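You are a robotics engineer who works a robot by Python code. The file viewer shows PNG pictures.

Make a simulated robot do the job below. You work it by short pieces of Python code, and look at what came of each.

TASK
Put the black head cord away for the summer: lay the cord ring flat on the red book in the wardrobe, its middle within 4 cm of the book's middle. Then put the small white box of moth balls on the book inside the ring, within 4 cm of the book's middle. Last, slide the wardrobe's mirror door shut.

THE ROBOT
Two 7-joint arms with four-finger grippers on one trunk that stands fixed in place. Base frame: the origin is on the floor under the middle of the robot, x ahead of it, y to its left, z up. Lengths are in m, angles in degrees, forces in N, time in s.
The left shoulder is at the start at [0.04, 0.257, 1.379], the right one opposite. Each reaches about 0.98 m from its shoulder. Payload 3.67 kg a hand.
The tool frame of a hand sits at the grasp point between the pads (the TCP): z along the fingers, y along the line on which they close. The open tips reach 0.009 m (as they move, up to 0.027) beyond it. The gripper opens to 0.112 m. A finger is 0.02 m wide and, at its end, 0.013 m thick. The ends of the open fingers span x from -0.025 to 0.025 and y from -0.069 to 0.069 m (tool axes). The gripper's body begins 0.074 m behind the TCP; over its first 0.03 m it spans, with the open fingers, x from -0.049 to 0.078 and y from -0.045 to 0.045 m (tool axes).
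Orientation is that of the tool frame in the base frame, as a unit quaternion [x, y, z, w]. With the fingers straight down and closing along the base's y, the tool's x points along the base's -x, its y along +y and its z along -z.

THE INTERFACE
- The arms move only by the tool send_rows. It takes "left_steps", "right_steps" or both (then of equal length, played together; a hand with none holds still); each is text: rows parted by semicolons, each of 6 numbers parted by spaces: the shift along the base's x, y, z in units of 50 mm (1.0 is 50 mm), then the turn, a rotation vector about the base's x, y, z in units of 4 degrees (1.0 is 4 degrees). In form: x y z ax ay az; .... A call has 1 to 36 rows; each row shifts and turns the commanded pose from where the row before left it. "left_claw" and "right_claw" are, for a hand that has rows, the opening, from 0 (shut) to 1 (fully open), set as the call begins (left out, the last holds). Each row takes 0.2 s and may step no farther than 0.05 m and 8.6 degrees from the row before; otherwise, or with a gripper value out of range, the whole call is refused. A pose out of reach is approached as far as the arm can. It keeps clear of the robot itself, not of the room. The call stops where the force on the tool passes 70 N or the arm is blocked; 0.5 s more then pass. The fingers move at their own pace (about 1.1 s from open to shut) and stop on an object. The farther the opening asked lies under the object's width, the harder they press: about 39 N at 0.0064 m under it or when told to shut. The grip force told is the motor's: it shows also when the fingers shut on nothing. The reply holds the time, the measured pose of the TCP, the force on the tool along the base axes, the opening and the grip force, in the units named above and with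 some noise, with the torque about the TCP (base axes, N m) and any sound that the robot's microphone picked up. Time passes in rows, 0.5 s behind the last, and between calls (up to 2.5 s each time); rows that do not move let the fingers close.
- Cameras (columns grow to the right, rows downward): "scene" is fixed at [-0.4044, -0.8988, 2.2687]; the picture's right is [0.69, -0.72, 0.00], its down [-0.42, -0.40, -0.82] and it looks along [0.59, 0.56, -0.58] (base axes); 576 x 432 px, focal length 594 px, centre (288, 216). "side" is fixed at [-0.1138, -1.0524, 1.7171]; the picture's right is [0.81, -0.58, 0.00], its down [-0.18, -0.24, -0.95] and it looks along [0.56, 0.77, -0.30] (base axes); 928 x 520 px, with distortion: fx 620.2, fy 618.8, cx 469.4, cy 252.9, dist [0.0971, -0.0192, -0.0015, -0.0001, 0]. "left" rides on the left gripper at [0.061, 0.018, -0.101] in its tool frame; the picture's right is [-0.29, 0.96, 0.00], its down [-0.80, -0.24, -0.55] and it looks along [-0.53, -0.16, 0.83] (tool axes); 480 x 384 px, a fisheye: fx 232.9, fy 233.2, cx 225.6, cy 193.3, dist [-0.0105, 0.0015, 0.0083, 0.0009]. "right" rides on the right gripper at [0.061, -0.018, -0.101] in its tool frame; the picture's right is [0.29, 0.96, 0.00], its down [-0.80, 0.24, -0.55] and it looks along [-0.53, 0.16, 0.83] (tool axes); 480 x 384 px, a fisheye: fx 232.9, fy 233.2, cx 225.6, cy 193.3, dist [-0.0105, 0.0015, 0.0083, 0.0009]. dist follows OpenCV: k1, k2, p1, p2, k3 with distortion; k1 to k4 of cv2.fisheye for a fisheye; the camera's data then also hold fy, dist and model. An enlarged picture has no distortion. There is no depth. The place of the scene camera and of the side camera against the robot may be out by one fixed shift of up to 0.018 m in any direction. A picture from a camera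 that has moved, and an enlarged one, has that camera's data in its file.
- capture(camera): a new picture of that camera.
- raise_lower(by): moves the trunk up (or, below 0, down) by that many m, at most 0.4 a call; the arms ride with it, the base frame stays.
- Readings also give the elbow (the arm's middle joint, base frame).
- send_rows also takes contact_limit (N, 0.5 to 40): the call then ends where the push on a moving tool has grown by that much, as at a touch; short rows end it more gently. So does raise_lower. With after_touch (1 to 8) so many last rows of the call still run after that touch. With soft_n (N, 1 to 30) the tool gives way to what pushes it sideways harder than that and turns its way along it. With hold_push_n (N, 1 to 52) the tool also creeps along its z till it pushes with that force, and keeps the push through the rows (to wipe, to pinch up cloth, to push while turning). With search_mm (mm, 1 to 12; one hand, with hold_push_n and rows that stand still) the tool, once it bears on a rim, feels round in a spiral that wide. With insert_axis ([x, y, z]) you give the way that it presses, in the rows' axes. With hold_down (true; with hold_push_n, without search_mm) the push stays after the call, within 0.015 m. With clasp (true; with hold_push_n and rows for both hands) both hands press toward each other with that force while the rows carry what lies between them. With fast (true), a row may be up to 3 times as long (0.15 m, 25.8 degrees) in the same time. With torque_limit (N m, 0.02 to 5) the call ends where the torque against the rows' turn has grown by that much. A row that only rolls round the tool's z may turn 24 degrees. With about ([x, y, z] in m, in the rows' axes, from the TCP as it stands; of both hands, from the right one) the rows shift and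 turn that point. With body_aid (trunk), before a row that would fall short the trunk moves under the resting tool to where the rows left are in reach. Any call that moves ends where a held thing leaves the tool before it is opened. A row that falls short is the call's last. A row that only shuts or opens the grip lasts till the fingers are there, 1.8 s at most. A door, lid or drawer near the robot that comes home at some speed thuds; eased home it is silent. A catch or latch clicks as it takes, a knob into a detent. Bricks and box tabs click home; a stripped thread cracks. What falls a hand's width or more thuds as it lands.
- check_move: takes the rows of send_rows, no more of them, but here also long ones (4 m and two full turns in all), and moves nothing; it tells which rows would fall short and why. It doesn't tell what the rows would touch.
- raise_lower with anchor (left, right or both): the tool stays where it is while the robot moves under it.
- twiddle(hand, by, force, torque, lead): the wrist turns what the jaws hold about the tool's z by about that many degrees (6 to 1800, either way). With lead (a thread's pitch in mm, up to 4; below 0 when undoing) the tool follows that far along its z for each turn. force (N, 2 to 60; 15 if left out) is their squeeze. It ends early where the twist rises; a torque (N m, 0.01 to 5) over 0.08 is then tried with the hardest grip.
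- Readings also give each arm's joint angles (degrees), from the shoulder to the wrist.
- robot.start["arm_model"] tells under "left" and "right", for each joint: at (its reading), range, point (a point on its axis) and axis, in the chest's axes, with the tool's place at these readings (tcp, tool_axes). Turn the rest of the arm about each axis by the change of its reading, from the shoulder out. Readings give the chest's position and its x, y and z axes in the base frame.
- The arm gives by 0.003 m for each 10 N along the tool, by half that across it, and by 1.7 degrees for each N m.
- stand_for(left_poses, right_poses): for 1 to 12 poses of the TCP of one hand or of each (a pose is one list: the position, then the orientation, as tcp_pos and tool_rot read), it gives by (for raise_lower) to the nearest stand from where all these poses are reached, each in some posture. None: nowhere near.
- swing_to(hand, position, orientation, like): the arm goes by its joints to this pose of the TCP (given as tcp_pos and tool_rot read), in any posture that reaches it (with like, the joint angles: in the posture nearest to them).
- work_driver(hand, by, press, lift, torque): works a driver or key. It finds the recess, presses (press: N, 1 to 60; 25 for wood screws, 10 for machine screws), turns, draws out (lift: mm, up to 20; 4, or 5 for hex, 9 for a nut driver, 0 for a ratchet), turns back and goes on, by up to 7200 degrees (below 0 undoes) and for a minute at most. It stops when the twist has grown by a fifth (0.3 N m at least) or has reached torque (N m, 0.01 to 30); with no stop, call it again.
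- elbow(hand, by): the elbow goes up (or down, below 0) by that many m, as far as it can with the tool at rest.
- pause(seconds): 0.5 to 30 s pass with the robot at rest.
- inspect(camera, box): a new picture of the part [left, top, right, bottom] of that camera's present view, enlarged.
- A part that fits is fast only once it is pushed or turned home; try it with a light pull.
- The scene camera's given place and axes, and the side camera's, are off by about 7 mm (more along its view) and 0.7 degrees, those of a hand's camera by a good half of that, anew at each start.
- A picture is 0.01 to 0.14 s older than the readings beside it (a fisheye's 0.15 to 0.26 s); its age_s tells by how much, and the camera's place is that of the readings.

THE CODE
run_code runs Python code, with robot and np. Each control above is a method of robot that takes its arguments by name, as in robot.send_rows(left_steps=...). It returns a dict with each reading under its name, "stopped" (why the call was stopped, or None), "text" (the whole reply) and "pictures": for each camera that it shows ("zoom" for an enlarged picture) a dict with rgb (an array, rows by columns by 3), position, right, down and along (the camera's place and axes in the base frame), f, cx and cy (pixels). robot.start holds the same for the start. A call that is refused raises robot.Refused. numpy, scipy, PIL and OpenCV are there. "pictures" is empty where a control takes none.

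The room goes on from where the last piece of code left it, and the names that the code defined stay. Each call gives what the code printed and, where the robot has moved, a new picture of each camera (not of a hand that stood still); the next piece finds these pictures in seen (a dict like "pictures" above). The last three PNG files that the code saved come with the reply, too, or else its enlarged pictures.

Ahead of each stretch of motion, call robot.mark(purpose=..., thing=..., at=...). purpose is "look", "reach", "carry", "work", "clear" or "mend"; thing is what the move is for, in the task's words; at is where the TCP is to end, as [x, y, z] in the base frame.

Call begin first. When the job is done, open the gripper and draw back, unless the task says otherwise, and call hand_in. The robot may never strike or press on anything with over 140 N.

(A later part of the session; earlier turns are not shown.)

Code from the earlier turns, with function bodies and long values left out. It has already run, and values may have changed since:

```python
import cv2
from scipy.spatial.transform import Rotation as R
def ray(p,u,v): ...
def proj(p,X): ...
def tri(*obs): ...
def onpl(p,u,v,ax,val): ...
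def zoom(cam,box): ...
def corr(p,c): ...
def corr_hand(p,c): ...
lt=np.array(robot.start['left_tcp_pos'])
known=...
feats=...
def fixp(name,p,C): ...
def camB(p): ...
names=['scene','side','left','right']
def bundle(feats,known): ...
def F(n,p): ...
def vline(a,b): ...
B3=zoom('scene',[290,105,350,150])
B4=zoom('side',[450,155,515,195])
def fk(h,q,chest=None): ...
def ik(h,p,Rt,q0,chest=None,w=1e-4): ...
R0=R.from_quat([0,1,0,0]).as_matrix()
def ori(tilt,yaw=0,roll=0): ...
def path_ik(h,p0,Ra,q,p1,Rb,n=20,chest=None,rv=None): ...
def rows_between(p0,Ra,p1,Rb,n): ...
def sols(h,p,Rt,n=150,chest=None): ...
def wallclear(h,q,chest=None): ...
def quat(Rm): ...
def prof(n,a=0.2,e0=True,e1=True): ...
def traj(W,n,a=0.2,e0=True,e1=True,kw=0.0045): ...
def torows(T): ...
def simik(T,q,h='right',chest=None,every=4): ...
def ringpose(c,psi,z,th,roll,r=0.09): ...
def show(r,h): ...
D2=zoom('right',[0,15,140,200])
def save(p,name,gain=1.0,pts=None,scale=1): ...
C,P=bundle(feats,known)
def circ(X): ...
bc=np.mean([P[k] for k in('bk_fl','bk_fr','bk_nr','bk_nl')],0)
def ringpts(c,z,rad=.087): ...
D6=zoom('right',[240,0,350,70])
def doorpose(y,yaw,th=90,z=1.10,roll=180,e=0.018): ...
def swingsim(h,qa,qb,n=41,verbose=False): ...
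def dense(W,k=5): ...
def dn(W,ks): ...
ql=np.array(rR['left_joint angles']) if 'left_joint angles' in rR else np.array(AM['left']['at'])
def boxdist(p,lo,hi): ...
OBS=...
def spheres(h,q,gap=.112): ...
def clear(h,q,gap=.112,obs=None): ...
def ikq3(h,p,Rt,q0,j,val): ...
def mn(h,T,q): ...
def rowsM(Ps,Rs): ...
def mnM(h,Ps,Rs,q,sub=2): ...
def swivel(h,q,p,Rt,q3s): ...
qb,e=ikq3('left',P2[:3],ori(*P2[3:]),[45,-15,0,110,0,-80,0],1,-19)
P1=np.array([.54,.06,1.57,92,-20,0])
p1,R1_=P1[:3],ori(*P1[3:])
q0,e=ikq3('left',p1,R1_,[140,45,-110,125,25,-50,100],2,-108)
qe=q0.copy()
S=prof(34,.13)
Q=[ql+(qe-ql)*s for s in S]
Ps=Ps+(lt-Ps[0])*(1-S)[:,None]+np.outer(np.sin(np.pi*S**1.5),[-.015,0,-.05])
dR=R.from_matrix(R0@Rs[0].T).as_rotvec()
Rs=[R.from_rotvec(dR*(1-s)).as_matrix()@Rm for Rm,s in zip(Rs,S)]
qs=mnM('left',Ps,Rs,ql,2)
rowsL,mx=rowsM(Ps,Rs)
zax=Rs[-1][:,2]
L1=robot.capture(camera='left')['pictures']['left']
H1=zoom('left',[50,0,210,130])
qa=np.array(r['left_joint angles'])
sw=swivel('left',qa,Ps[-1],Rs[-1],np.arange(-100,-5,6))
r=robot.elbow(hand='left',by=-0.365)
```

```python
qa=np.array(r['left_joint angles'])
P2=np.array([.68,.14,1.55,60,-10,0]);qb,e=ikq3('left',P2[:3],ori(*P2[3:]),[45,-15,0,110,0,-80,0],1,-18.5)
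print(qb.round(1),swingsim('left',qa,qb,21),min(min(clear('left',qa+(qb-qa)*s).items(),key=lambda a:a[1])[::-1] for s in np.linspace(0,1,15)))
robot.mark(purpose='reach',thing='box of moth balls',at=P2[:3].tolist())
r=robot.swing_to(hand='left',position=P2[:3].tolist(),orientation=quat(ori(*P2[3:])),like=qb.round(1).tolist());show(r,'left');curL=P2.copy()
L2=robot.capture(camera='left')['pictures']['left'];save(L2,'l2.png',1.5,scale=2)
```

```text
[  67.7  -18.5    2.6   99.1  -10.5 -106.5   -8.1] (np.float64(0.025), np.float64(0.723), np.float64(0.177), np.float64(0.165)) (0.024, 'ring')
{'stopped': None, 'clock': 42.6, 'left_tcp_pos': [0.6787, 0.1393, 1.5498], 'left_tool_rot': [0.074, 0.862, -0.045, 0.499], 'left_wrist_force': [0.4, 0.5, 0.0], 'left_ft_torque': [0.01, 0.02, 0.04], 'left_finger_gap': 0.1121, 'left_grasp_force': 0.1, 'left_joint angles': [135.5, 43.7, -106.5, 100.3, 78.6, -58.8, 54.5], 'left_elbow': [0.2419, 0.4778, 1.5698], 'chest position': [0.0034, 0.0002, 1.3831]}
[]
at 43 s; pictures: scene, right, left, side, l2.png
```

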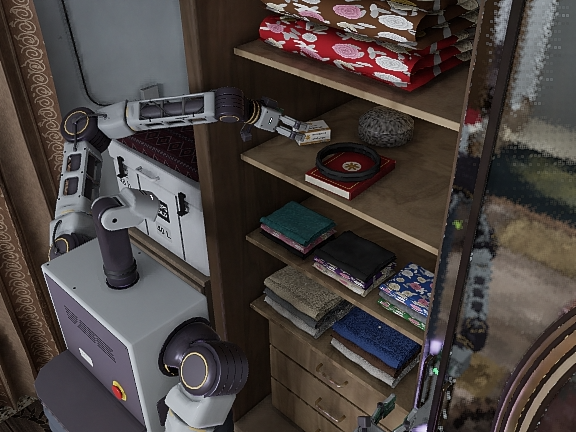

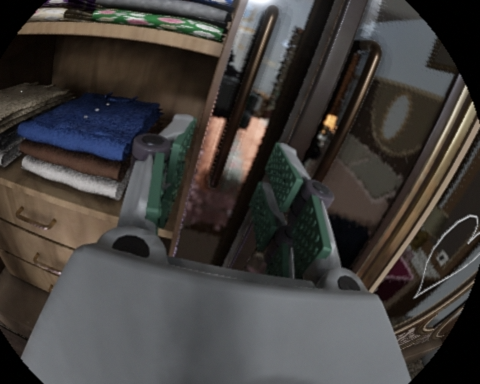

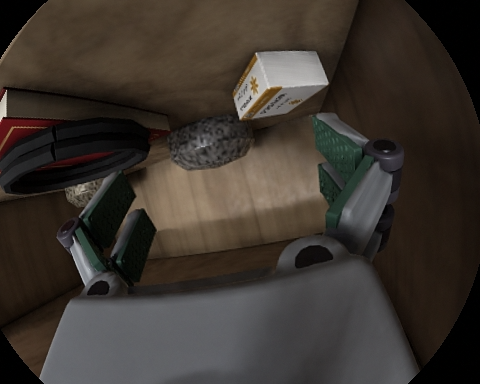

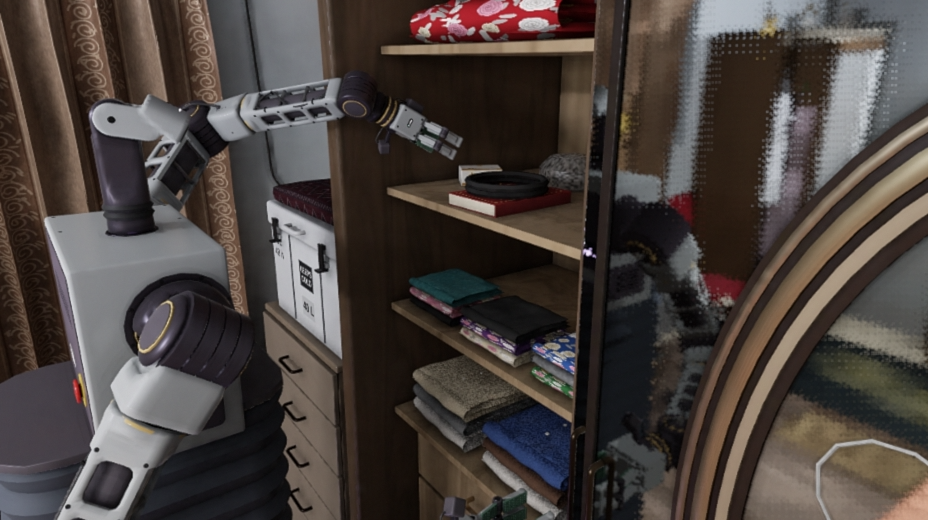

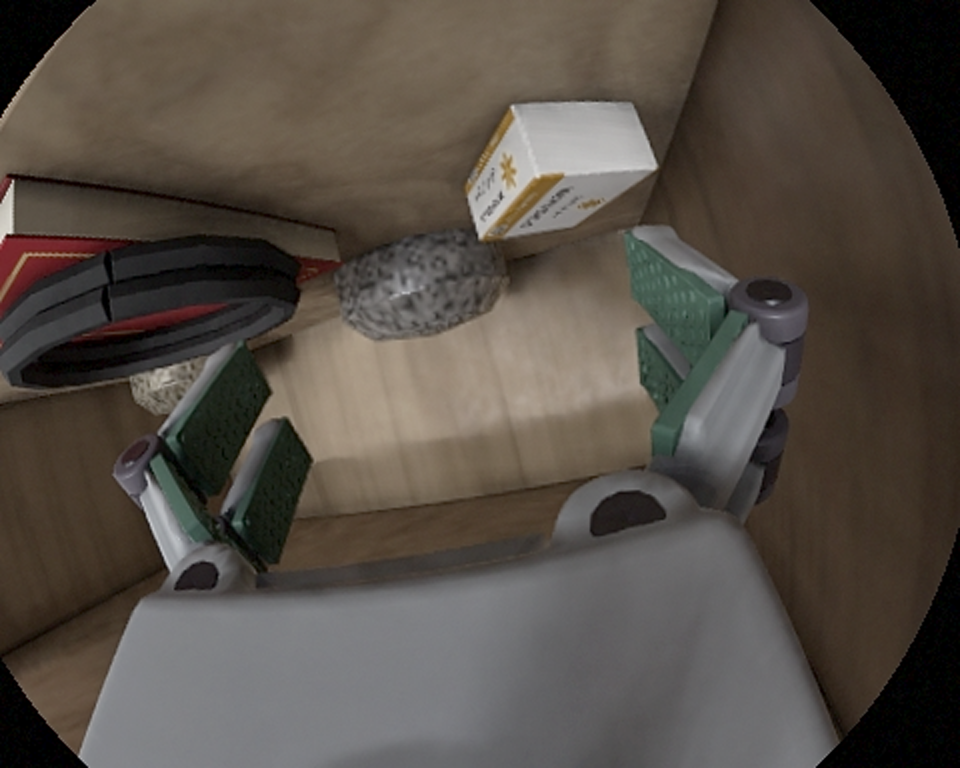

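```python
print(r['text'])
E2=zoom('side',[420,130,600,240]);E3=zoom('scene',[280,110,420,220]);E5=zoom('scene',[298,132,402,210])
save(E5,'e5.png',2.0,scale=2);save(E2,'e2.png',1.6);save(E3,'e3.png',1.6,scale=1.5)
```

```text
clock: 42.6
left_tcp_pos: [0.6787, 0.1393, 1.5498]
left_tool_rot: [0.074, 0.862, -0.045, 0.499]
left_wrist_force: [0.4, 0.5, 0.0]
left_ft_torque: [0.01, 0.02, 0.04]
left_finger_gap: 0.1121
left_grasp_force: 0.1
left_joint angles: [135.5, 43.7, -106.5, 100.3, 78.6, -58.8, 54.5]
left_elbow: [0.2419, 0.4778, 1.5698]
right_tcp_pos: [0.4259, -0.4604, 1.0604]
right_tool_rot: [0.706, 0.001, 0.708, -0.002]
right_wrist_force: [0.2, 0.4, -0.4]
right_ft_torque: [-0.04, -0.02, 0.0]
right_finger_gap: 0.05
right_grasp_force: 0.2
right_joint angles: [-37.9, 0.4, 32.0, 123.5, -70.7, 26.0, -89.9]
right_elbow: [-0.1535, -0.2761, 1.0869]
trunk travel left (down, up): [-0.5, 0.014]
chest position: [0.0034, 0.0002, 1.3831]
chest axes: [[1.0, 0.0, -0.0027], [0.0, 1.0, 0.0], [0.0027, 0.0, 1.0]]
at 43 s; pictures: e5.png, e2.png, e3.png
```

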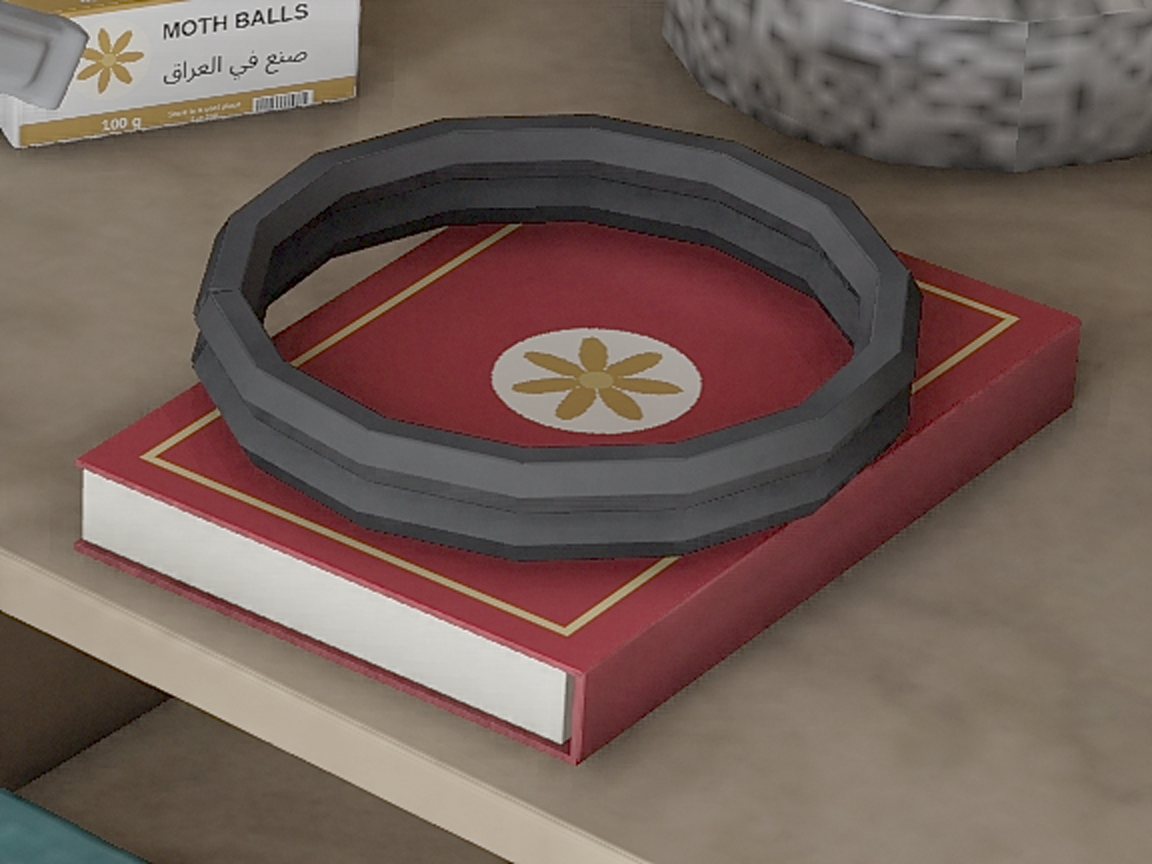

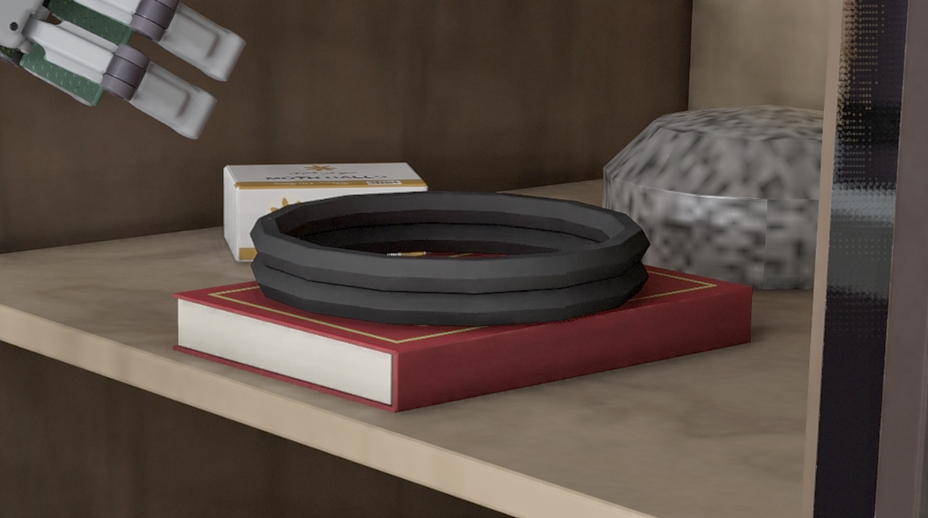

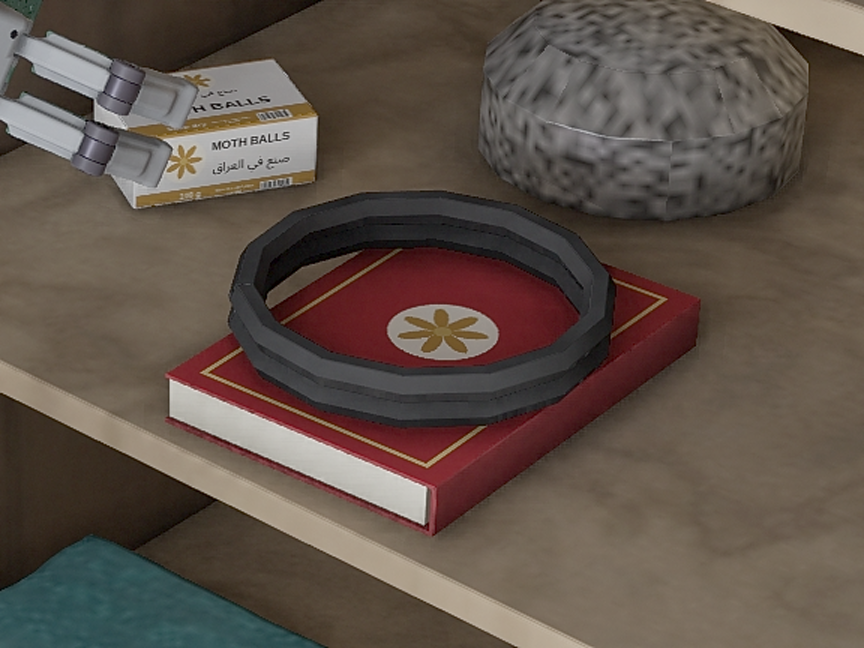

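```python
e5=F('scene',E5)
nl,nr,fr=[onpl(e5,u/2,v/2,2,1.4615) for u,v in[(77,463),(583,676),(1081,320)]];print(nl,nr,fr)
bc2=(nl+fr)/2;print('book',bc2,np.linalg.norm(bc2-bc),np.degrees(np.arctan2(*(fr-nr)[[1,0]])),np.degrees(np.arctan2(*(P['bk_fr']-P['bk_nr'])[[1,0]])))
uv=[(213,291),(232,228),(322,165),(448,130),(590,128),(728,153),(838,202),(900,266),(900,337),(822,408),(688,452),(520,462),(372,424),(252,362)]
X=np.array([onpl(e5,u/2,v/2,2,1.4915) for u,v in uv]);print(circ(X));print(cv2.fitEllipse((X[:,:2]*1000).astype(np.float32)))
ringc=circ(X)[0];print(ringc,np.linalg.norm(ringc-bc2[:2]))
qc=np.array(r['left_joint angles'])
print(swingsim('left',qa,qc,21,True))
for s in np.linspace(0,1,11):print(round(s,1),clear('left',qa+(qc-qa)*s))
print(robot.stand_for(left_poses=[P2[:3].tolist()+quat(ori(*P2[3:]))])['text'])
```

```text
[0.614 0.022 1.462] [ 0.622 -0.128  1.462] [ 0.835 -0.117  1.462]
book [ 0.725 -0.047  1.462] 0.020826950688951046 2.957696783727892 9.580556987218813
(array([ 0.718, -0.042]), array([0.084, 0.084, 0.083, 0.084, 0.082, 0.083, 0.084, 0.085, 0.084, 0.083, 0.083, 0.084, 0.082, 0.084]))
((718.3436279296875, -41.59850311279297), (165.52281188964844, 168.40870666503906), 33.67048645019531)
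[ 0.718 -0.042] 0.008562138191068784
0.0 tcp [0.536 0.061 1.567] z [ 0.938 -0.345  0.036] wr [0.328 0.137 1.559] elb [0.327 0.246 1.173]
0.2 tcp [ 0.496 -0.074  1.582] z [ 0.817 -0.577 -0.001] wr [0.315 0.054 1.582] elb [0.372 0.291 1.263]
0.4 tcp [ 0.501 -0.132  1.536] z [ 0.768 -0.613 -0.186] wr [0.331 0.003 1.577] elb [0.384 0.337 1.361]
0.6 tcp [ 0.558 -0.104  1.495] z [ 0.795 -0.485 -0.363] wr [0.381 0.003 1.575] elb [0.362 0.384 1.452]
0.8 tcp [ 0.629 -0.004  1.5  ] z [ 0.834 -0.297 -0.465] wr [0.444 0.061 1.603] elb [0.311 0.431 1.525]
1.0 tcp [0.676 0.139 1.548] z [ 0.855 -0.151 -0.495] wr [0.486 0.173 1.658] elb [0.24  0.477 1.569]
(np.float64(0.201), np.float64(0.719), np.float64(0.585), np.float64(0.162))
0.0 {'panel': 0.078, 'upper': 0.111, 'shelf': 0.076, 'ring': 0.036, 'cooler': 0.098, 'door': 0.461}
0.1 {'panel': 0.05, 'upper': 0.107, 'shelf': 0.103, 'ring': 0.055, 'cooler': 0.064, 'door': 0.385}
0.2 {'panel': 0.032, 'upper': 0.118, 'shelf': 0.114, 'ring': 0.072, 'cooler': 0.039, 'door': 0.325}
0.3 {'panel': 0.022, 'upper': 0.134, 'shelf': 0.111, 'ring': 0.079, 'cooler': 0.025, 'door': 0.285}
0.4 {'panel': 0.022, 'upper': 0.151, 'shelf': 0.099, 'ring': 0.077, 'cooler': 0.023, 'door': 0.266}
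0.5 {'panel': 0.035, 'upper': 0.164, 'shelf': 0.08, 'ring': 0.058, 'cooler': 0.041, 'door': 0.265}
0.6 {'panel': 0.033, 'upper': 0.166, 'shelf': 0.055, 'ring': 0.03, 'cooler': 0.078, 'door': 0.282}
0.7 {'panel': 0.038, 'upper': 0.167, 'shelf': 0.024, 'ring': 0.009, 'cooler': 0.121, 'door': 0.314}
0.8 {'panel': 0.036, 'upper': 0.15, 'shelf': 0.008, 'ring': -0.012, 'cooler': 0.165, 'door': 0.362}
0.9 {'panel': 0.023, 'upper': 0.119, 'shelf': 0.04, 'ring': -0.012, 'cooler': 0.206, 'door': 0.427}
1.0 {'panel': -0.002, 'upper': 0.085, 'shelf': 0.085, 'ring': 0.041, 'cooler': 0.198, 'door': 0.506}
by: 0.0
at 43 s; pictures: scene, side
```

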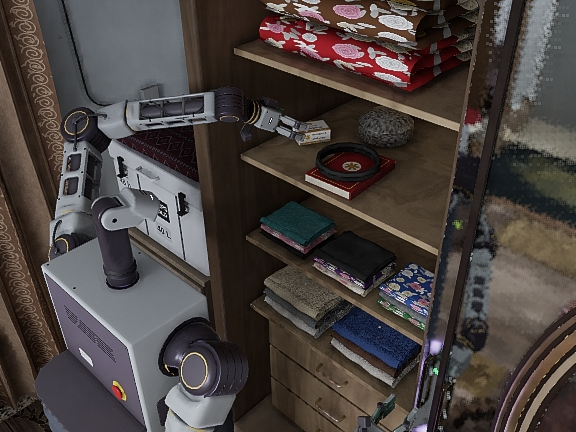

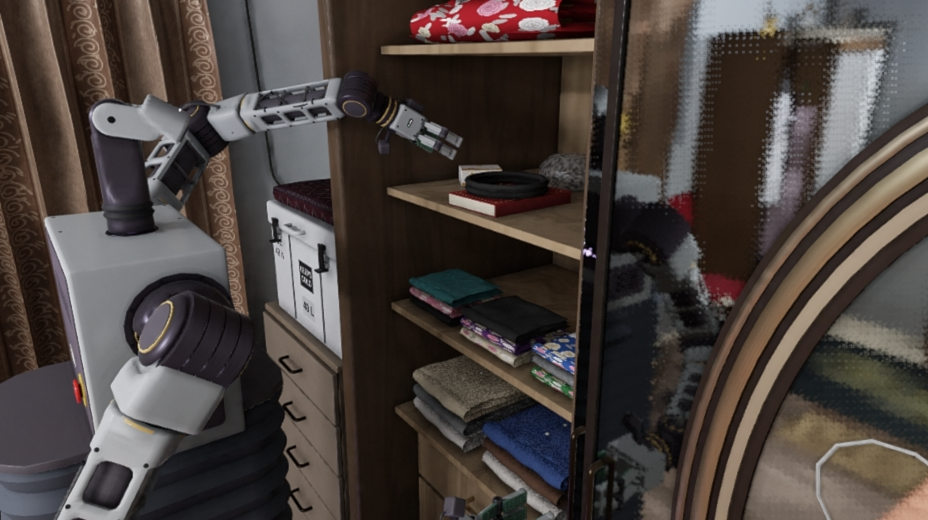

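```python
OBS['ring']=([.61,-.135,1.436],[.84,.052,1.493])
grasp=np.array([.812,.176,1.472,47,-10,0]);hover=np.array([.80,.172,1.514,47,-10,0])
def bottom(p,Rt,q):
    sw=swivel('left',q,p,Rt,np.arange(round(q[2]),10,3.))
    sw=sw[sw[:,7]<1e-3];zs=[fk('left',s[:7])[2][3][2] for s in sw];k=int(np.argmin(zs))
    cl=min(min(clear('left',s[:7],obs=['panel','cooler']).values()) for s in sw[:k+1])
    return sw[k,:7],zs[k],cl
for P3 in([.62,.06,1.57,72,-10,0],[.63,.02,1.58,72,-10,0],[.63,.09,1.57,72,0,0],[.63,.12,1.57,72,10,0],[.62,.06,1.57,72,-10,-30],[.63,.09,1.57,72,0,-30],[.63,.09,1.57,72,0,-60],[.60,.10,1.57,75,-10,0]):
    P3=np.array(P3,float);qs=mn('left',dn([curL,P3],[4]),qc)
    qbm,zb,cl=bottom(P3[:3],ori(*P3[3:]),qs[-1,:7])
    q2=mn('left',dn([P3,P2,hover,grasp],[4,5,2]),qbm)
    print(P3,qbm.round(0),fk('left',qbm)[2][3],cl,'->',q2[-1].round(0),fk('left',q2[-1,:7])[2][3],clear('left',q2[-1,:7],obs=['panel']))
```

```text
[  0.62   0.06   1.57  72.   -10.     0.  ] [  61.  -19.  -12.  111.  -11. -102.    3.] [0.344 0.136 1.245] 0.011 -> [ 76.  -9.   4.  68.  -2. -96.  -7.   0.] [0.386 0.206 1.324] {'panel': 0.01}
[  0.63   0.02   1.58  72.   -10.     0.  ] [ 63. -22. -14. 105. -14. -99.   5.] [0.342 0.117 1.26 ] 0.006 -> [ 76.  -9.   5.  68.  -3. -96.  -7.   0.] [0.385 0.203 1.324] {'panel': 0.01}
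[ 0.63  0.09  1.57 72.    0.    0.  ] [  60.  -22.  -11.  109.  -24. -101.    3.] [0.339 0.121 1.247] 0.008 -> [ 76. -12.   9.  68.  -7. -96. -10.   0.] [0.383 0.188 1.327] {'panel': 0.01}
[ 0.63  0.12  1.57 72.   10.    0.  ] [  61.  -19.  -13.  108.  -31. -102.    7.] [0.345 0.135 1.249] 0.006 -> [ 76. -12.   9.  68.  -7. -96. -10.   0.] [0.383 0.189 1.327] {'panel': 0.01}
[  0.62   0.06   1.57  72.   -10.   -30.  ] [  61.  -19.  -12.  111.  -11. -102.   33.] [0.344 0.136 1.245] 0.011 -> [ 76.  -3.  -4.  68.   6. -96.  -2.   0.] [0.389 0.236 1.323] {'panel': -0.01}
[  0.63   0.09   1.57  72.     0.   -30.  ] [  60.  -22.  -11.  109.  -24. -101.   33.] [0.339 0.121 1.247] 0.008 -> [ 75.  -7.   1.  68.   1. -96.  -5.   0.] [0.387 0.217 1.323] {'panel': 0.005}
[  0.63   0.09   1.57  72.     0.   -60.  ] [  60.  -22.  -11.  109.  -24. -101.   63.] [0.339 0.121 1.247] 0.008 -> [ 76.  -1.  -6.  68.  10. -96.   0.   0.] [0.389 0.247 1.324] {'panel': -0.019}
[  0.6    0.1    1.57  75.   -10.     0.  ] [  58.  -18.   -9.  118.  -10. -102.   -1.] [0.339 0.143 1.23 ] 0.024 -> [ 76.  -9.   5.  68.  -3. -96.  -7.   0.] [0.385 0.202 1.325] {'panel': 0.01}
at 43 s; pictures: none, as the robot has not moved
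```

```python
P3=np.array([.60,.10,1.57,77,-5,15.])
T=traj([curL,P3],6,a=.4);rows,mx=torows(T);print(mx,robot.check_move(left_steps=rows)['text'])
qs=mn('left',T,qc);print([clear('left',q[:7],obs=['panel'])['panel'] for q in qs])
qbm,zb,cl=bottom(P3[:3],ori(*P3[3:]),qs[-1,:7]);print(qbm.round(0),zb,cl)
robot.mark(purpose='mend',thing='box of moth balls',at=P3[:3].tolist())
r=robot.send_rows(left_steps=rows);show(r,'left');curL=P3.copy()
qa=np.array(r['left_joint angles']);qbm,zb,cl=bottom(P3[:3],ori(*P3[3:]),qa);print(qbm.round(0),zb,cl)
if cl>0.015:
    r=robot.elbow(hand='left',by=float(zb-r['left_elbow'][2]-0.004));show(r,'left')
```

```text
[np.float64(0.021285505006334127), np.float64(5.134372683922591)] every row is in reach
[-0.005, 0.002, 0.022, 0.045, 0.067, 0.084, 0.087]
[  57.  -18.  -12.  118.  -16. -100.  -14.] 1.2227367818274477 0.025
{'stopped': None, 'clock': 44.4, 'left_tcp_pos': [0.5996, 0.0981, 1.5694], 'left_tool_rot': [0.135, 0.771, 0.054, 0.62], 'left_wrist_force': [0.4, 0.0, -0.1], 'left_ft_torque': [0.01, -0.02, 0.01], 'left_finger_gap': 0.1121, 'left_grasp_force': 0.0, 'left_joint angles': [143.0, 44.4, -109.0, 119.1, 56.0, -64.7, 68.0], 'left_elbow': [0.2108, 0.4796, 1.5893], "left joints allow a turn about the tool's z of": [250.0, -180.0], 'chest position': [0.0042, 0.0, 1.3821]}
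["left joints allow a turn about the tool's z of: [250.0, -180.0]"]
[  57.  -16.  -13.  118.  -14. -101.  -12.] 1.2231256689336965 0.025
{'stopped': None, 'clock': 49.5, 'left_tcp_pos': [0.5996, 0.0982, 1.5693], 'left_tool_rot': [0.136, 0.771, 0.054, 0.62], 'left_wrist_force': [-0.6, -1.0, 0.4], 'left_ft_torque': [0.04, -0.02, -0.05], 'left_finger_gap': 0.1121, 'left_grasp_force': 0.0, 'left_joint angles': [59.9, -3.2, -18.7, 119.4, -3.8, -102.7, 0.0], 'left_elbow': [0.3576, 0.2241, 1.2304], 'chest position': [0.0034, -0.0011, 1.3839]}
[]
at 50 s; pictures: scene, right, left, side
```

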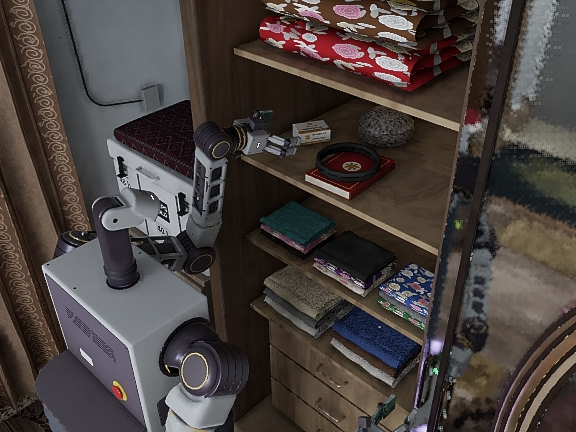

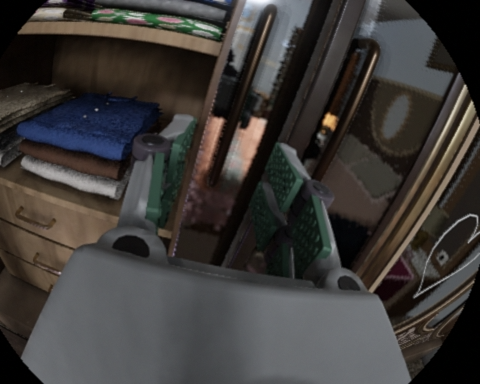

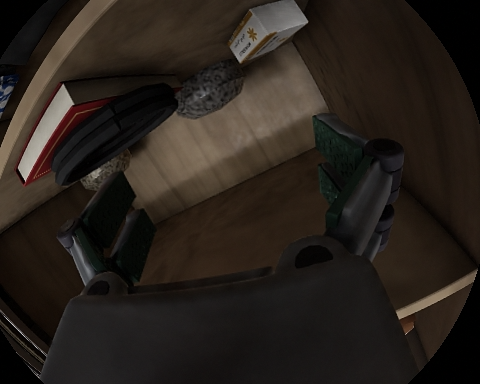

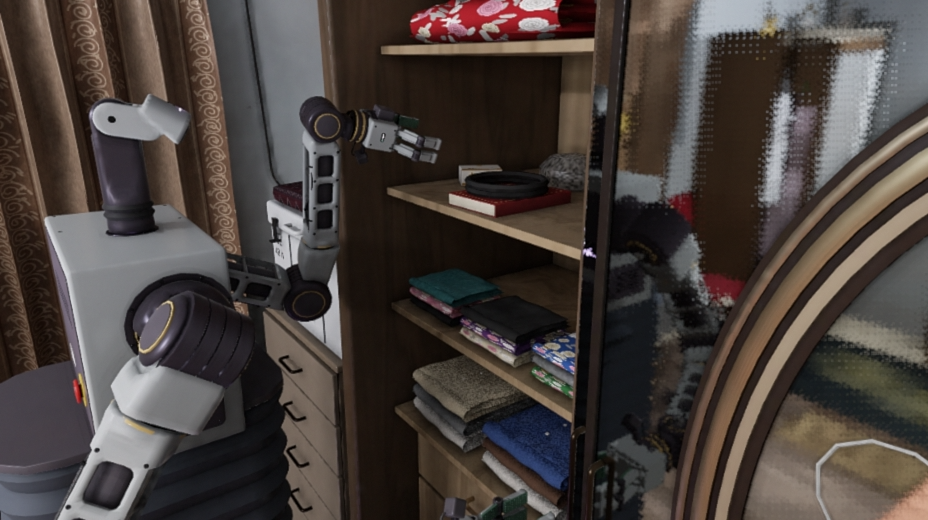

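```python
robot.mark(purpose='mend',thing='box of moth balls',at=P3[:3].tolist())
r=robot.elbow(hand='left',by=-0.03);show(r,'left')
qa=np.array(r['left_joint angles'])
q2=mn('left',dn([P3,P2,hover,grasp],[4,5,2]),qa);print(q2[-1].round(0),fk('left',q2[-1,:7])[2][3],clear('left',q2[-1,:7],obs=['panel']))
```

```text
{'stopped': None, 'clock': 50.3, 'left_tcp_pos': [0.5994, 0.0968, 1.5711], 'left_tool_rot': [0.136, 0.771, 0.054, 0.62], 'left_wrist_force': [0.1, 0.2, -0.2], 'left_ft_torque': [-0.02, 0.01, -0.01], 'left_finger_gap': 0.1121, 'left_grasp_force': 0.1, 'left_joint angles': [58.3, -9.4, -15.9, 119.3, -9.1, -102.2, -5.9], 'left_elbow': [0.3512, 0.1906, 1.2226], 'left hand out of reach, approached as far as the arm can': 'row 1', 'chest position': [0.0037, -0.0024, 1.3834]}
['left hand out of reach, approached as far as the arm can: row 1']
[ 76.  -7.   3.  68.  -0. -96.  -6.   0.] [0.386 0.212 1.323] {'panel': 0.009}
at 50 s; pictures: scene, right, side
```

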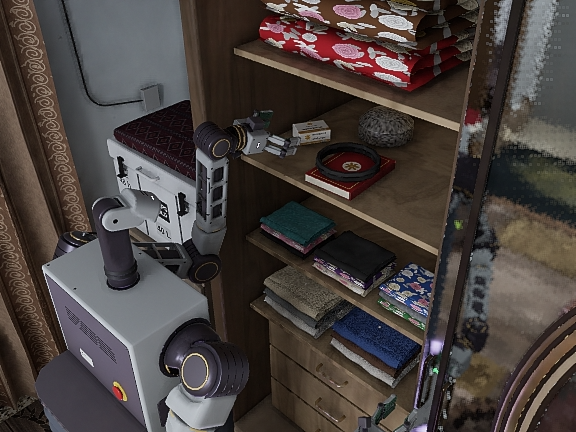

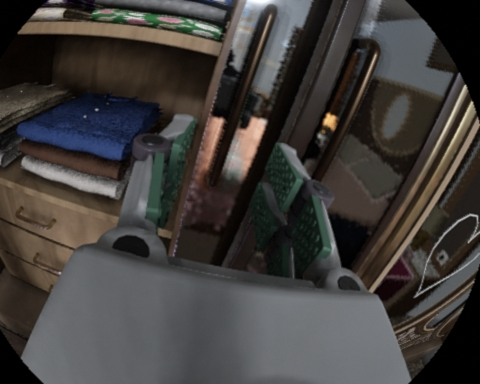

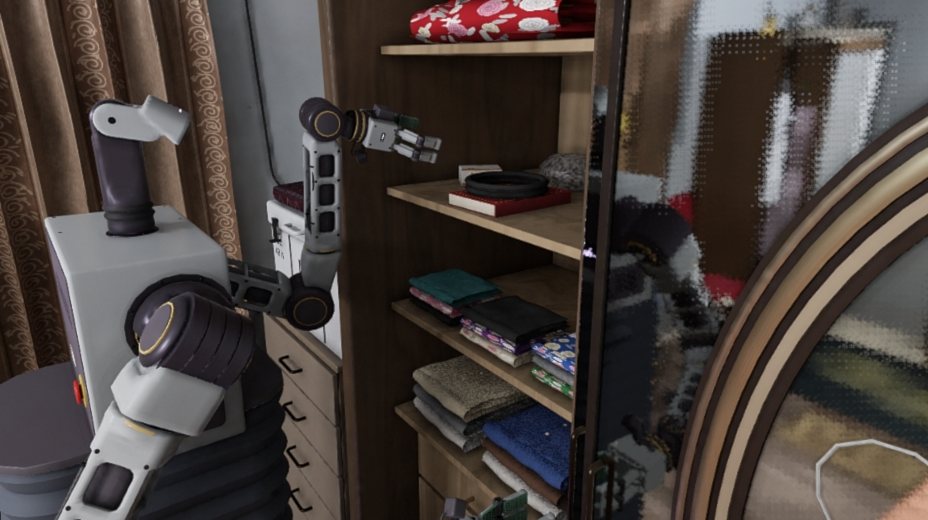

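```python
l2=F('left',L2)
print('wall',onpl(l2,717/2,2/2,2,1.436),onpl(l2,680/2,95/2,2,1.436),onpl(l2,640/2,225/2,2,1.436))
print('A,B bottom',onpl(l2,513/2,104/2,2,1.436),onpl(l2,632/2,101/2,2,1.436),'top',onpl(l2,537/2,174/2,2,1.4755),onpl(l2,658/2,168/2,2,1.4755),onpl(l2,481/2,240/2,2,1.4755))
qa=np.array(r['left_joint angles'])
grasp=np.array([.812,.176,1.470,47,-9,0]);hover=np.array([.797,.172,1.513,48,-9,0]);P2=np.array([.70,.145,1.545,60,-8,0])
def place(yaw,z,th=47):return np.array([ringc[0],ringc[1],z,th,yaw,0])
for yaw in(-15,-30):
    W=[curL,P2,hover,grasp,[.79,.15,1.51,47,-12,0],[.745,.07,1.54,50,-20,0],place(yaw,1.54,50),place(yaw,1.496)]
    T=dn(W,[4,4,2,2,3,4,2]);print(robot.check_move(left_steps=torows(T)[0])['text'])
    qs=mn('left',T,qa)
    for i in(4,8,10,12,15,19,21):print(T[i],qs[i].round(0),fk('left',qs[i,:7])[2][[3,5]].ravel(),clear('left',qs[i,:7],obs=['panel','upper','shelf']))
```

```text
wall [0.725 0.268 1.436] [0.809 0.263 1.436] [1.168 0.268 1.436]
A,B bottom [0.771 0.172 1.436] [0.804 0.233 1.436] top [0.77  0.172 1.476] [0.809 0.234 1.476] [0.861 0.12  1.476]
every row is in reach
[ 0.7    0.145  1.545 60.    -8.     0.   ] [  68.  -11.   -2.   96.   -4. -104.   -1.    0.] [0.372 0.185 1.28  0.51  0.172 1.656] {'panel': 0.042, 'upper': 0.073, 'shelf': 0.082}
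[ 0.797  0.172  1.513 48.    -9.     0.   ] [ 79.  -8.   2.  68.  -1. -99.  -4.   0.] [0.389 0.209 1.345 0.634 0.198 1.661] {'panel': 0.013, 'upper': 0.028, 'shelf': 0.048}
[ 0.812  0.176  1.47  47.    -9.     0.   ] [ 75.  -7.   2.  68.  -1. -96.  -5.   0.] [0.386 0.212 1.321 0.652 0.201 1.621] {'panel': 0.01, 'upper': 0.068, 'shelf': 0.008}
[  0.79   0.15   1.51  47.   -12.     0.  ] [  79.   -9.    2.   68.   -0. -100.   -5.    0.] [0.387 0.201 1.344 0.632 0.184 1.661] {'panel': 0.023, 'upper': 0.028, 'shelf': 0.048}
[  0.745   0.07    1.54   50.    -20.      0.   ] [  78.  -15.   -0.   75.    2. -103.   -5.    0.] [0.379 0.165 1.341 0.586 0.128 1.682] {'panel': 0.068, 'upper': 0.009, 'shelf': 0.075}
[  0.718  -0.042   1.54   50.    -15.      0.   ] [  79.  -23.   -9.   71.   -4. -102.    8.    0.] [0.362 0.115 1.349 0.554 0.002 1.682] {'panel': 0.118, 'upper': 0.023, 'shelf': 0.077}
[  0.718  -0.042   1.496  47.    -15.      0.   ] [  74.  -23.  -10.   74.   -4. -103.    8.    0.] [0.359 0.116 1.321 0.562 0.    1.647] {'panel': 0.119, 'upper': 0.05, 'shelf': 0.034}
every row is in reach
[ 0.7    0.145  1.545 60.    -8.     0.   ] [  68.  -11.   -2.   96.   -4. -104.   -1.    0.] [0.372 0.185 1.28  0.51  0.172 1.656] {'panel': 0.042, 'upper': 0.073, 'shelf': 0.082}
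[ 0.797  0.172  1.513 48.    -9.     0.   ] [ 79.  -8.   2.  68.  -1. -99.  -4.   0.] [0.389 0.209 1.345 0.634 0.198 1.661] {'panel': 0.013, 'upper': 0.028, 'shelf': 0.048}
[ 0.812  0.176  1.47  47.    -9.     0.   ] [ 75.  -7.   2.  68.  -1. -96.  -5.   0.] [0.386 0.212 1.321 0.652 0.201 1.621] {'panel': 0.01, 'upper': 0.068, 'shelf': 0.008}
[  0.79   0.15   1.51  47.   -12.     0.  ] [  79.   -9.    2.   68.   -0. -100.   -5.    0.] [0.387 0.201 1.344 0.632 0.184 1.661] {'panel': 0.023, 'upper': 0.028, 'shelf': 0.048}
[  0.745   0.07    1.54   50.    -20.      0.   ] [  78.  -15.   -0.   75.    2. -103.   -5.    0.] [0.379 0.165 1.341 0.586 0.128 1.682] {'panel': 0.068, 'upper': 0.009, 'shelf': 0.075}
[  0.718  -0.042   1.54   50.    -30.      0.   ] [  79.  -22.   -3.   72.    5. -102.   -5.    0.] [0.365 0.12  1.348 0.571 0.043 1.682] {'panel': 0.112, 'upper': 0.014, 'shelf': 0.077}
[  0.718  -0.042   1.496  47.    -30.      0.   ] [  74.  -22.   -4.   74.    4. -103.   -5.    0.] [0.361 0.12  1.32  0.578 0.039 1.647] {'panel': 0.115, 'upper': 0.045, 'shelf': 0.034}
at 50 s; pictures: scene, side
```

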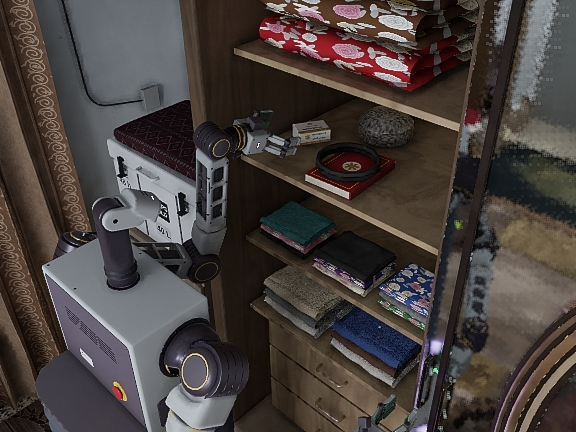

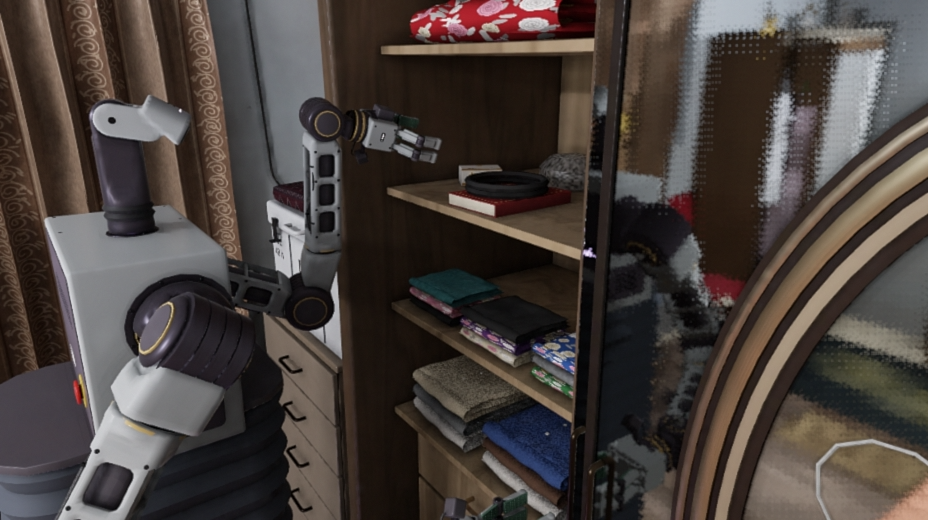

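```python
tp2=np.array([0.6787,0.1393,1.5498]);Rt2=R.from_quat([0.074,0.862,-0.045,0.499]).as_matrix()
tips=np.array([tp2+Rt2@[x,-.068,.009] for x in(-.025,-.005,.005,.025)])
print(proj(F('side',E2),tips),proj(F('scene',E3),tips)*1.5)
L3=robot.capture(camera='left')['pictures']['left'];H3=zoom('left',[215,0,325,80]);H3['B']=camB(L3)
BX=np.array([[x,y,z] for x,y in[(.756,.175),(.789,.233),(.873,.183),(.841,.126)] for z in(1.436,1.4755)])
save(H3,'h3.png',1.5,scale=2,pts=proj(F('left',H3),BX));save(L2,'l2.png',1.5,scale=2,pts=proj(F('left',L2),np.vstack([BX,[nl,nr,fr]])));save(H1,'h1.png',1.5,scale=2,pts=proj(F('left',H1),BX))
print(L2['position'],tp2+Rt2@[.061,.018,-.101],L2['age_s'])
```

```text
[[245.008  35.071]
 [225.821  73.988]
 [216.237  93.427]
 [197.089 132.264]] [[198.944  82.729]
 [181.726 122.905]
 [173.158 142.897]
 [156.104 182.692]]
[0.567 0.179 1.548] [0.566 0.177 1.547] 0.209
at 50 s; pictures: h3.png, l2.png, h1.png
```

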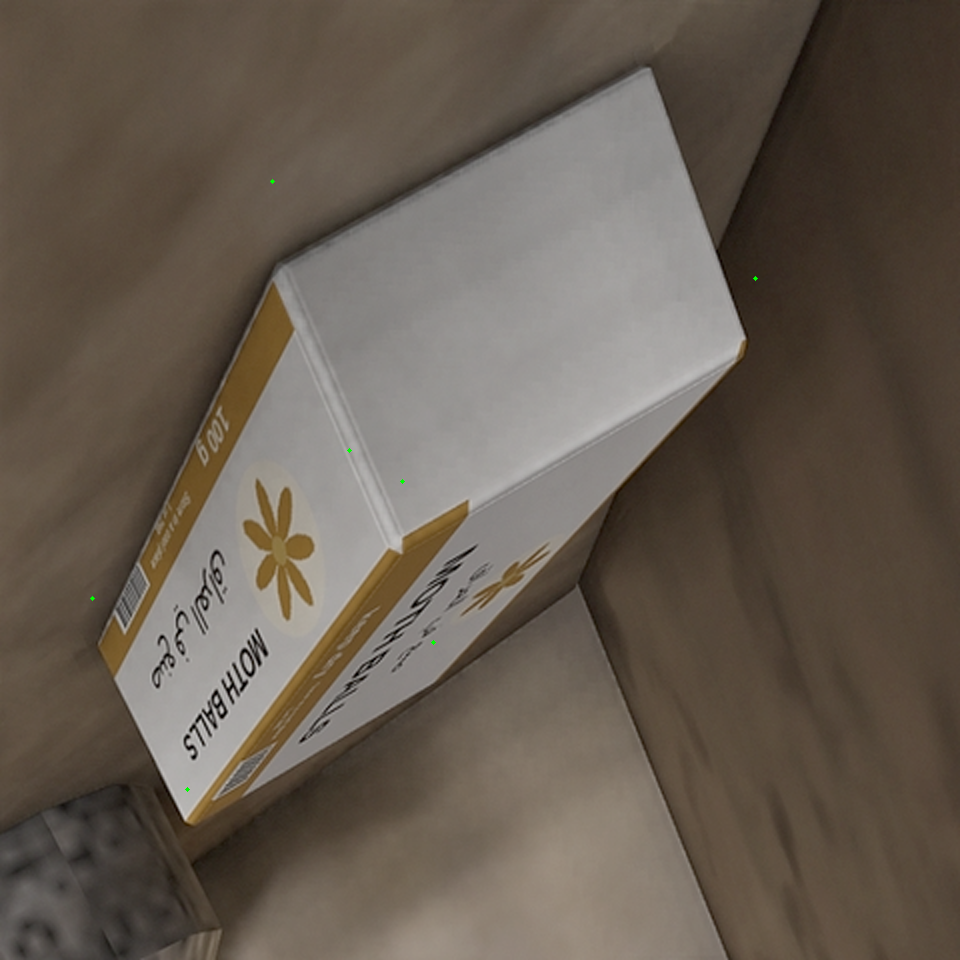

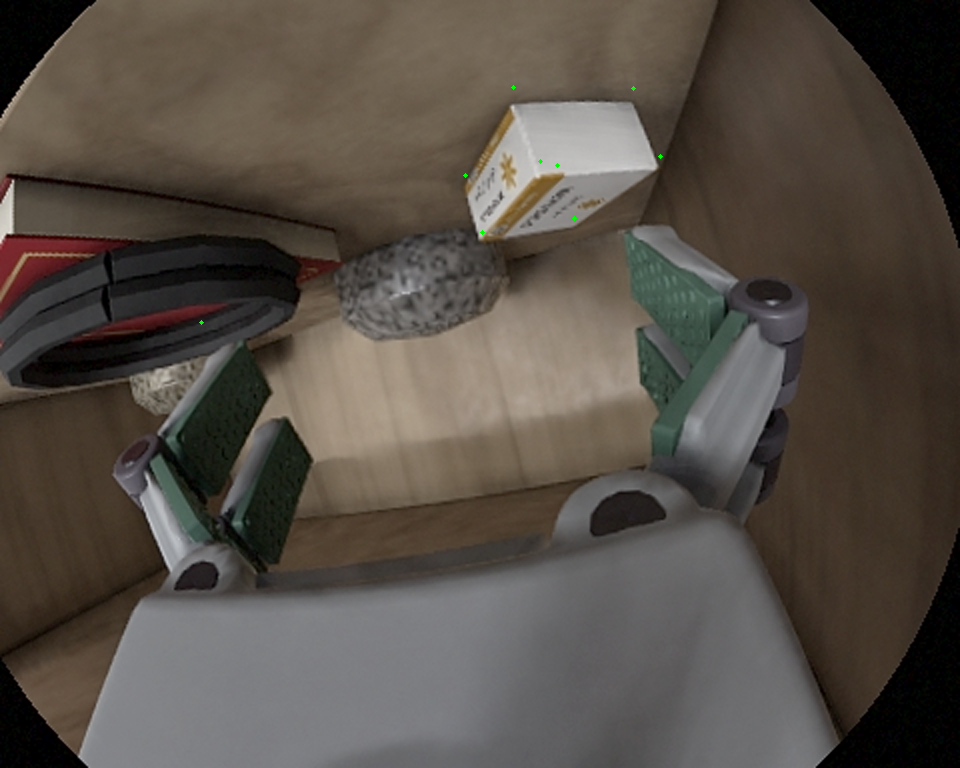

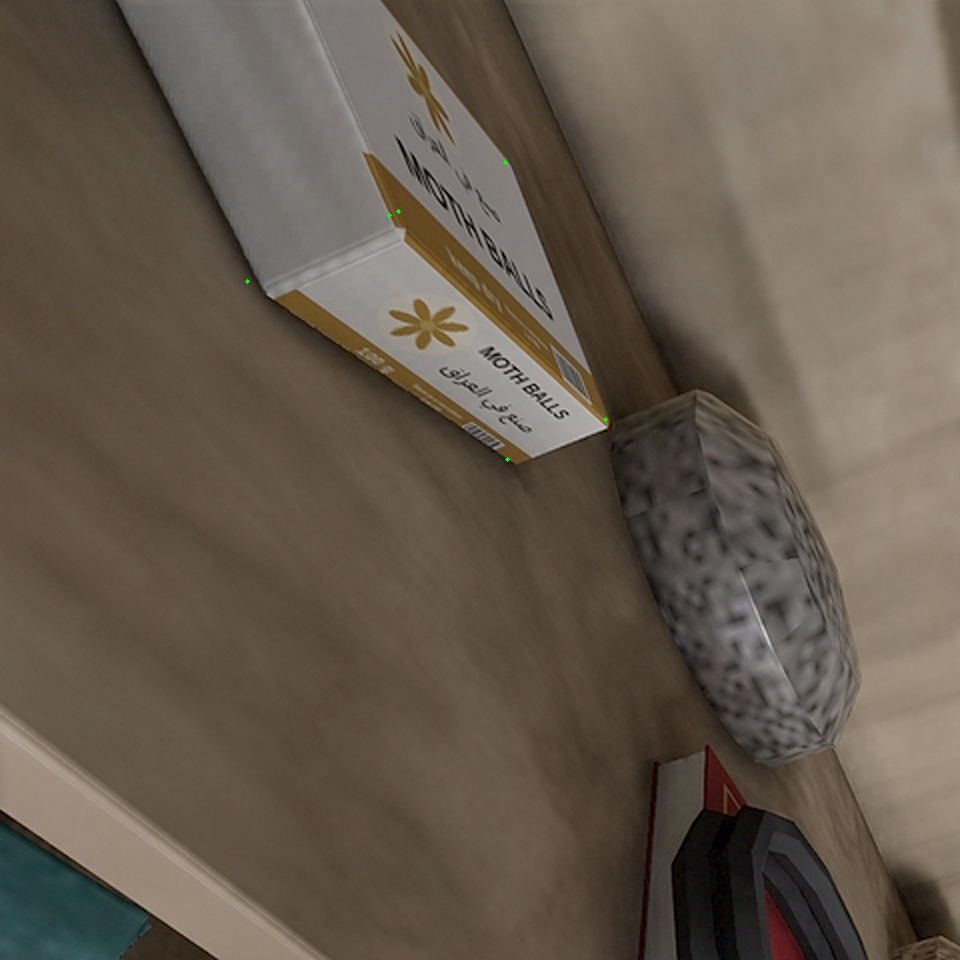

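```python
for k in('bx_frt','bx_frb','bx_brt'):feats.pop(k,None)
feats['At']=[('left',H3,398/2,550/2),('left',H1,401/2,231/2),('left',L2,537/2,175/2),('right',D6,190/2,380/2),('side',B4,196,195)]
feats['Ab']=[('left',H3,279/2,264/2),('left',H1,268/2,297/2),('left',L2,513/2,103/2),('right',D6,105/2,612/2),('side',B4,196,398)]
feats['Bt']=[('left',H3,747/2,345/2),('left',L2,658/2,168/2),('right',D6,236/2,98/2),('side',B4,162,135)]
feats['Bb']=[('left',H3,648/2,66/2),('left',L2,633/2,100/2),('side',B4,160,333)]
feats['Dt']=[('left',H3,188/2,826/2),('left',H1,610/2,425/2),('right',D6,709/2,588/2),('side',B4,719,192),('scene',B3,390,233)]
feats['Db']=[('left',H3,97/2,645/2),('left',H1,519/2,464/2),('right',D6,555/2,780/2),('side',B4,714,392),('scene',B3,386,346),('right',D2,207/2,377/2)]
feats['Ct']=[('left',H1,512/2,165/2),('right',D6,717/2,314/2),('side',B4,662,127),('scene',B3,318,143)]
feats['fl']=[('left',H3,279/2,551/2),('left',H1,428/2,326/2),('right',D6,289/2,539/2),('side',B4,335,275),('scene',B3,169,311)]
known2=known+[('side',E2,245,42,tips[0]),('side',E2,197,139,tips[3]),('scene',E3,198/1.5,86/1.5,tips[0]),('scene',E3,157/1.5,187/1.5,tips[3])]
C_old=C
C,P2f=bundle(feats,known2)
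for n in names:print(n,C[n][:3].round(4),np.degrees(C[n][3:]).round(2))
for k in P2f:print(k,P2f[k].round(4).tolist())
zs=(P2f['Ab'][2]+P2f['Db'][2])/2
print('wall',onpl(F('left',L2),717/2,2/2,2,zs),onpl(F('left',H3),820/2,3/2,2,zs),onpl(F('left',H3),580/2,585/2,2,zs),onpl(F('right',D6),0,116,2,zs))
e5=F('scene',E5);zb=P2f['logo'][2]
nl,nr,fr=[onpl(e5,u/2,v/2,2,zb) for u,v in[(77,463),(583,676),(1081,320)]];bc2=(nl+fr)/2
X=np.array([onpl(e5,u/2,v/2,2,zb+.03) for u,v in uv]);ringc=circ(X)[0];print(bc2,ringc)
```

```text
cost 19.850598441345966 max 2.8315763412779025
scene [-0.001 -0.004  0.01 ] [0.82 0.03 0.17]
side [0.009 0.001 0.007] [ 0.42 -0.49  0.04]
left [ 0.002  0.    -0.009] [-0.24  0.06 -0.07]
right [-0.002 -0.001 -0.007] [ 0.03  0.07 -0.39]
bk_fl [0.8018, 0.0357, 1.4654]
bk_fr [0.8256, -0.1133, 1.4659]
bk_nr [0.6136, -0.1494, 1.4635]
bk_nrb [0.6143, -0.1486, 1.4396]
bk_nl [0.5888, 0.0011, 1.4646]
logo [0.7119, -0.0542, 1.4647]
up_t [0.5975, 0.2634, 1.7596]
up_b [0.5977, 0.2646, 1.7417]
mid_t [0.5991, 0.2664, 1.4404]
low_t [0.6012, 0.2695, 1.1401]
ball [0.7257, -0.1888, 0.9545]
seam [0.7304, -0.2836, 1.4678]
At [0.7557, 0.1775, 1.4789]
Ab [0.7551, 0.1771, 1.4408]
Bt [0.7898, 0.2366, 1.4795]
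Bb [0.7882, 0.2362, 1.4413]
Dt [0.8418, 0.1287, 1.479]
Db [0.8412, 0.1282, 1.4406]
Ct [0.8747, 0.1871, 1.4799]
fl [0.7779, 0.1636, 1.4638]
wall [0.711 0.268 1.441] [0.819 0.269 1.441] [1.147 0.27  1.441] [0.768 0.27  1.441]
[ 0.725 -0.045  1.465] [ 0.719 -0.039]
at 50 s; pictures: none, as the robot has not moved
```

```python
OBS['panel']=([.472,.267,0],[1.1,.32,2.3])
grasp=np.array([.814,.180,1.478,47,-8,0]);hover=np.array([.798,.176,1.518,48,-8,0]);mid=np.array([.755,.162,1.533,53,-8,0])
T=traj([curL,[.68,.133,1.553,65,-7,6],mid],10,a=.3);rows,mx=torows(T);print(mx,robot.check_move(left_steps=rows)['text'])
qs=mn('left',T,qa);print(qs[-1].round(0),fk('left',qs[-1,:7])[2][3],min(min(clear('left',q[:7]).values()) for q in qs))
robot.mark(purpose='reach',thing='box of moth balls',at=mid[:3].tolist())
r=robot.send_rows(left_steps=rows);show(r,'left');curL=mid.copy()
qa=np.array(r['left_joint angles']);qs=mn('left',dn([curL,hover,grasp],[3,2]),qa)
for q in qs:print(q.round(0),fk('left',q[:7])[2][3],clear('left',q[:7],obs=['panel','upper','shelf']))
L4=robot.capture(camera='left')['pictures']['left']
BX=np.array([P2f[k] for k in('At','Ab','Bt','Bb','Dt','Db','Ct')]);save(L4,'l4.png',1.5,scale=2,pts=proj(F('left',L4),BX))
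```

```text
[np.float64(0.021914646873787247), np.float64(3.587455412900619)] every row is in reach
[  74.   -9.    0.   81.   -3. -102.   -2.    0.] [0.383 0.199 1.317] 0.026
{'stopped': None, 'clock': 53.3, 'left_tcp_pos': [0.7557, 0.162, 1.5338], 'left_tool_rot': [0.064, 0.894, -0.031, 0.443], 'left_wrist_force': [-0.5, 0.3, -0.6], 'left_ft_torque': [0.03, 0.01, 0.05], 'left_finger_gap': 0.1121, 'left_grasp_force': 0.2, 'left_joint angles': [73.8, -9.4, 0.3, 81.9, -2.5, -102.8, -2.4], 'left_elbow': [0.3817, 0.2014, 1.3113], "left joints allow a turn about the tool's z of": [200.0, -70.0], 'chest position': [0.0034, -0.0004, 1.3837]}
["left joints allow a turn about the tool's z of: [200.0, -70.0]"]
[  74.   -9.    0.   81.   -3. -102.   -2.    0.] [0.383 0.199 1.317] {'panel': 0.026, 'upper': 0.026, 'shelf': 0.069}
[  76.   -9.    1.   77.   -2. -101.   -3.    0.] [0.386 0.203 1.327] {'panel': 0.021, 'upper': 0.023, 'shelf': 0.062}
[  78.   -8.    2.   72.   -2. -100.   -3.    0.] [0.388 0.207 1.337] {'panel': 0.017, 'upper': 0.023, 'shelf': 0.055}
[ 80.  -8.   2.  67.  -2. -99.  -3.   0.] [0.389 0.211 1.35 ] {'panel': 0.013, 'upper': 0.023, 'shelf': 0.05}
[ 78.  -7.   2.  67.  -2. -98.  -4.   0.] [0.389 0.212 1.339] {'panel': 0.011, 'upper': 0.041, 'shelf': 0.036}
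[ 77.  -7.   2.  67.  -1. -96.  -4.   0.] [0.387 0.213 1.33 ] {'panel': 0.009, 'upper': 0.06, 'shelf': 0.016}
at 53 s; pictures: scene, right, left, side, l4.png
```

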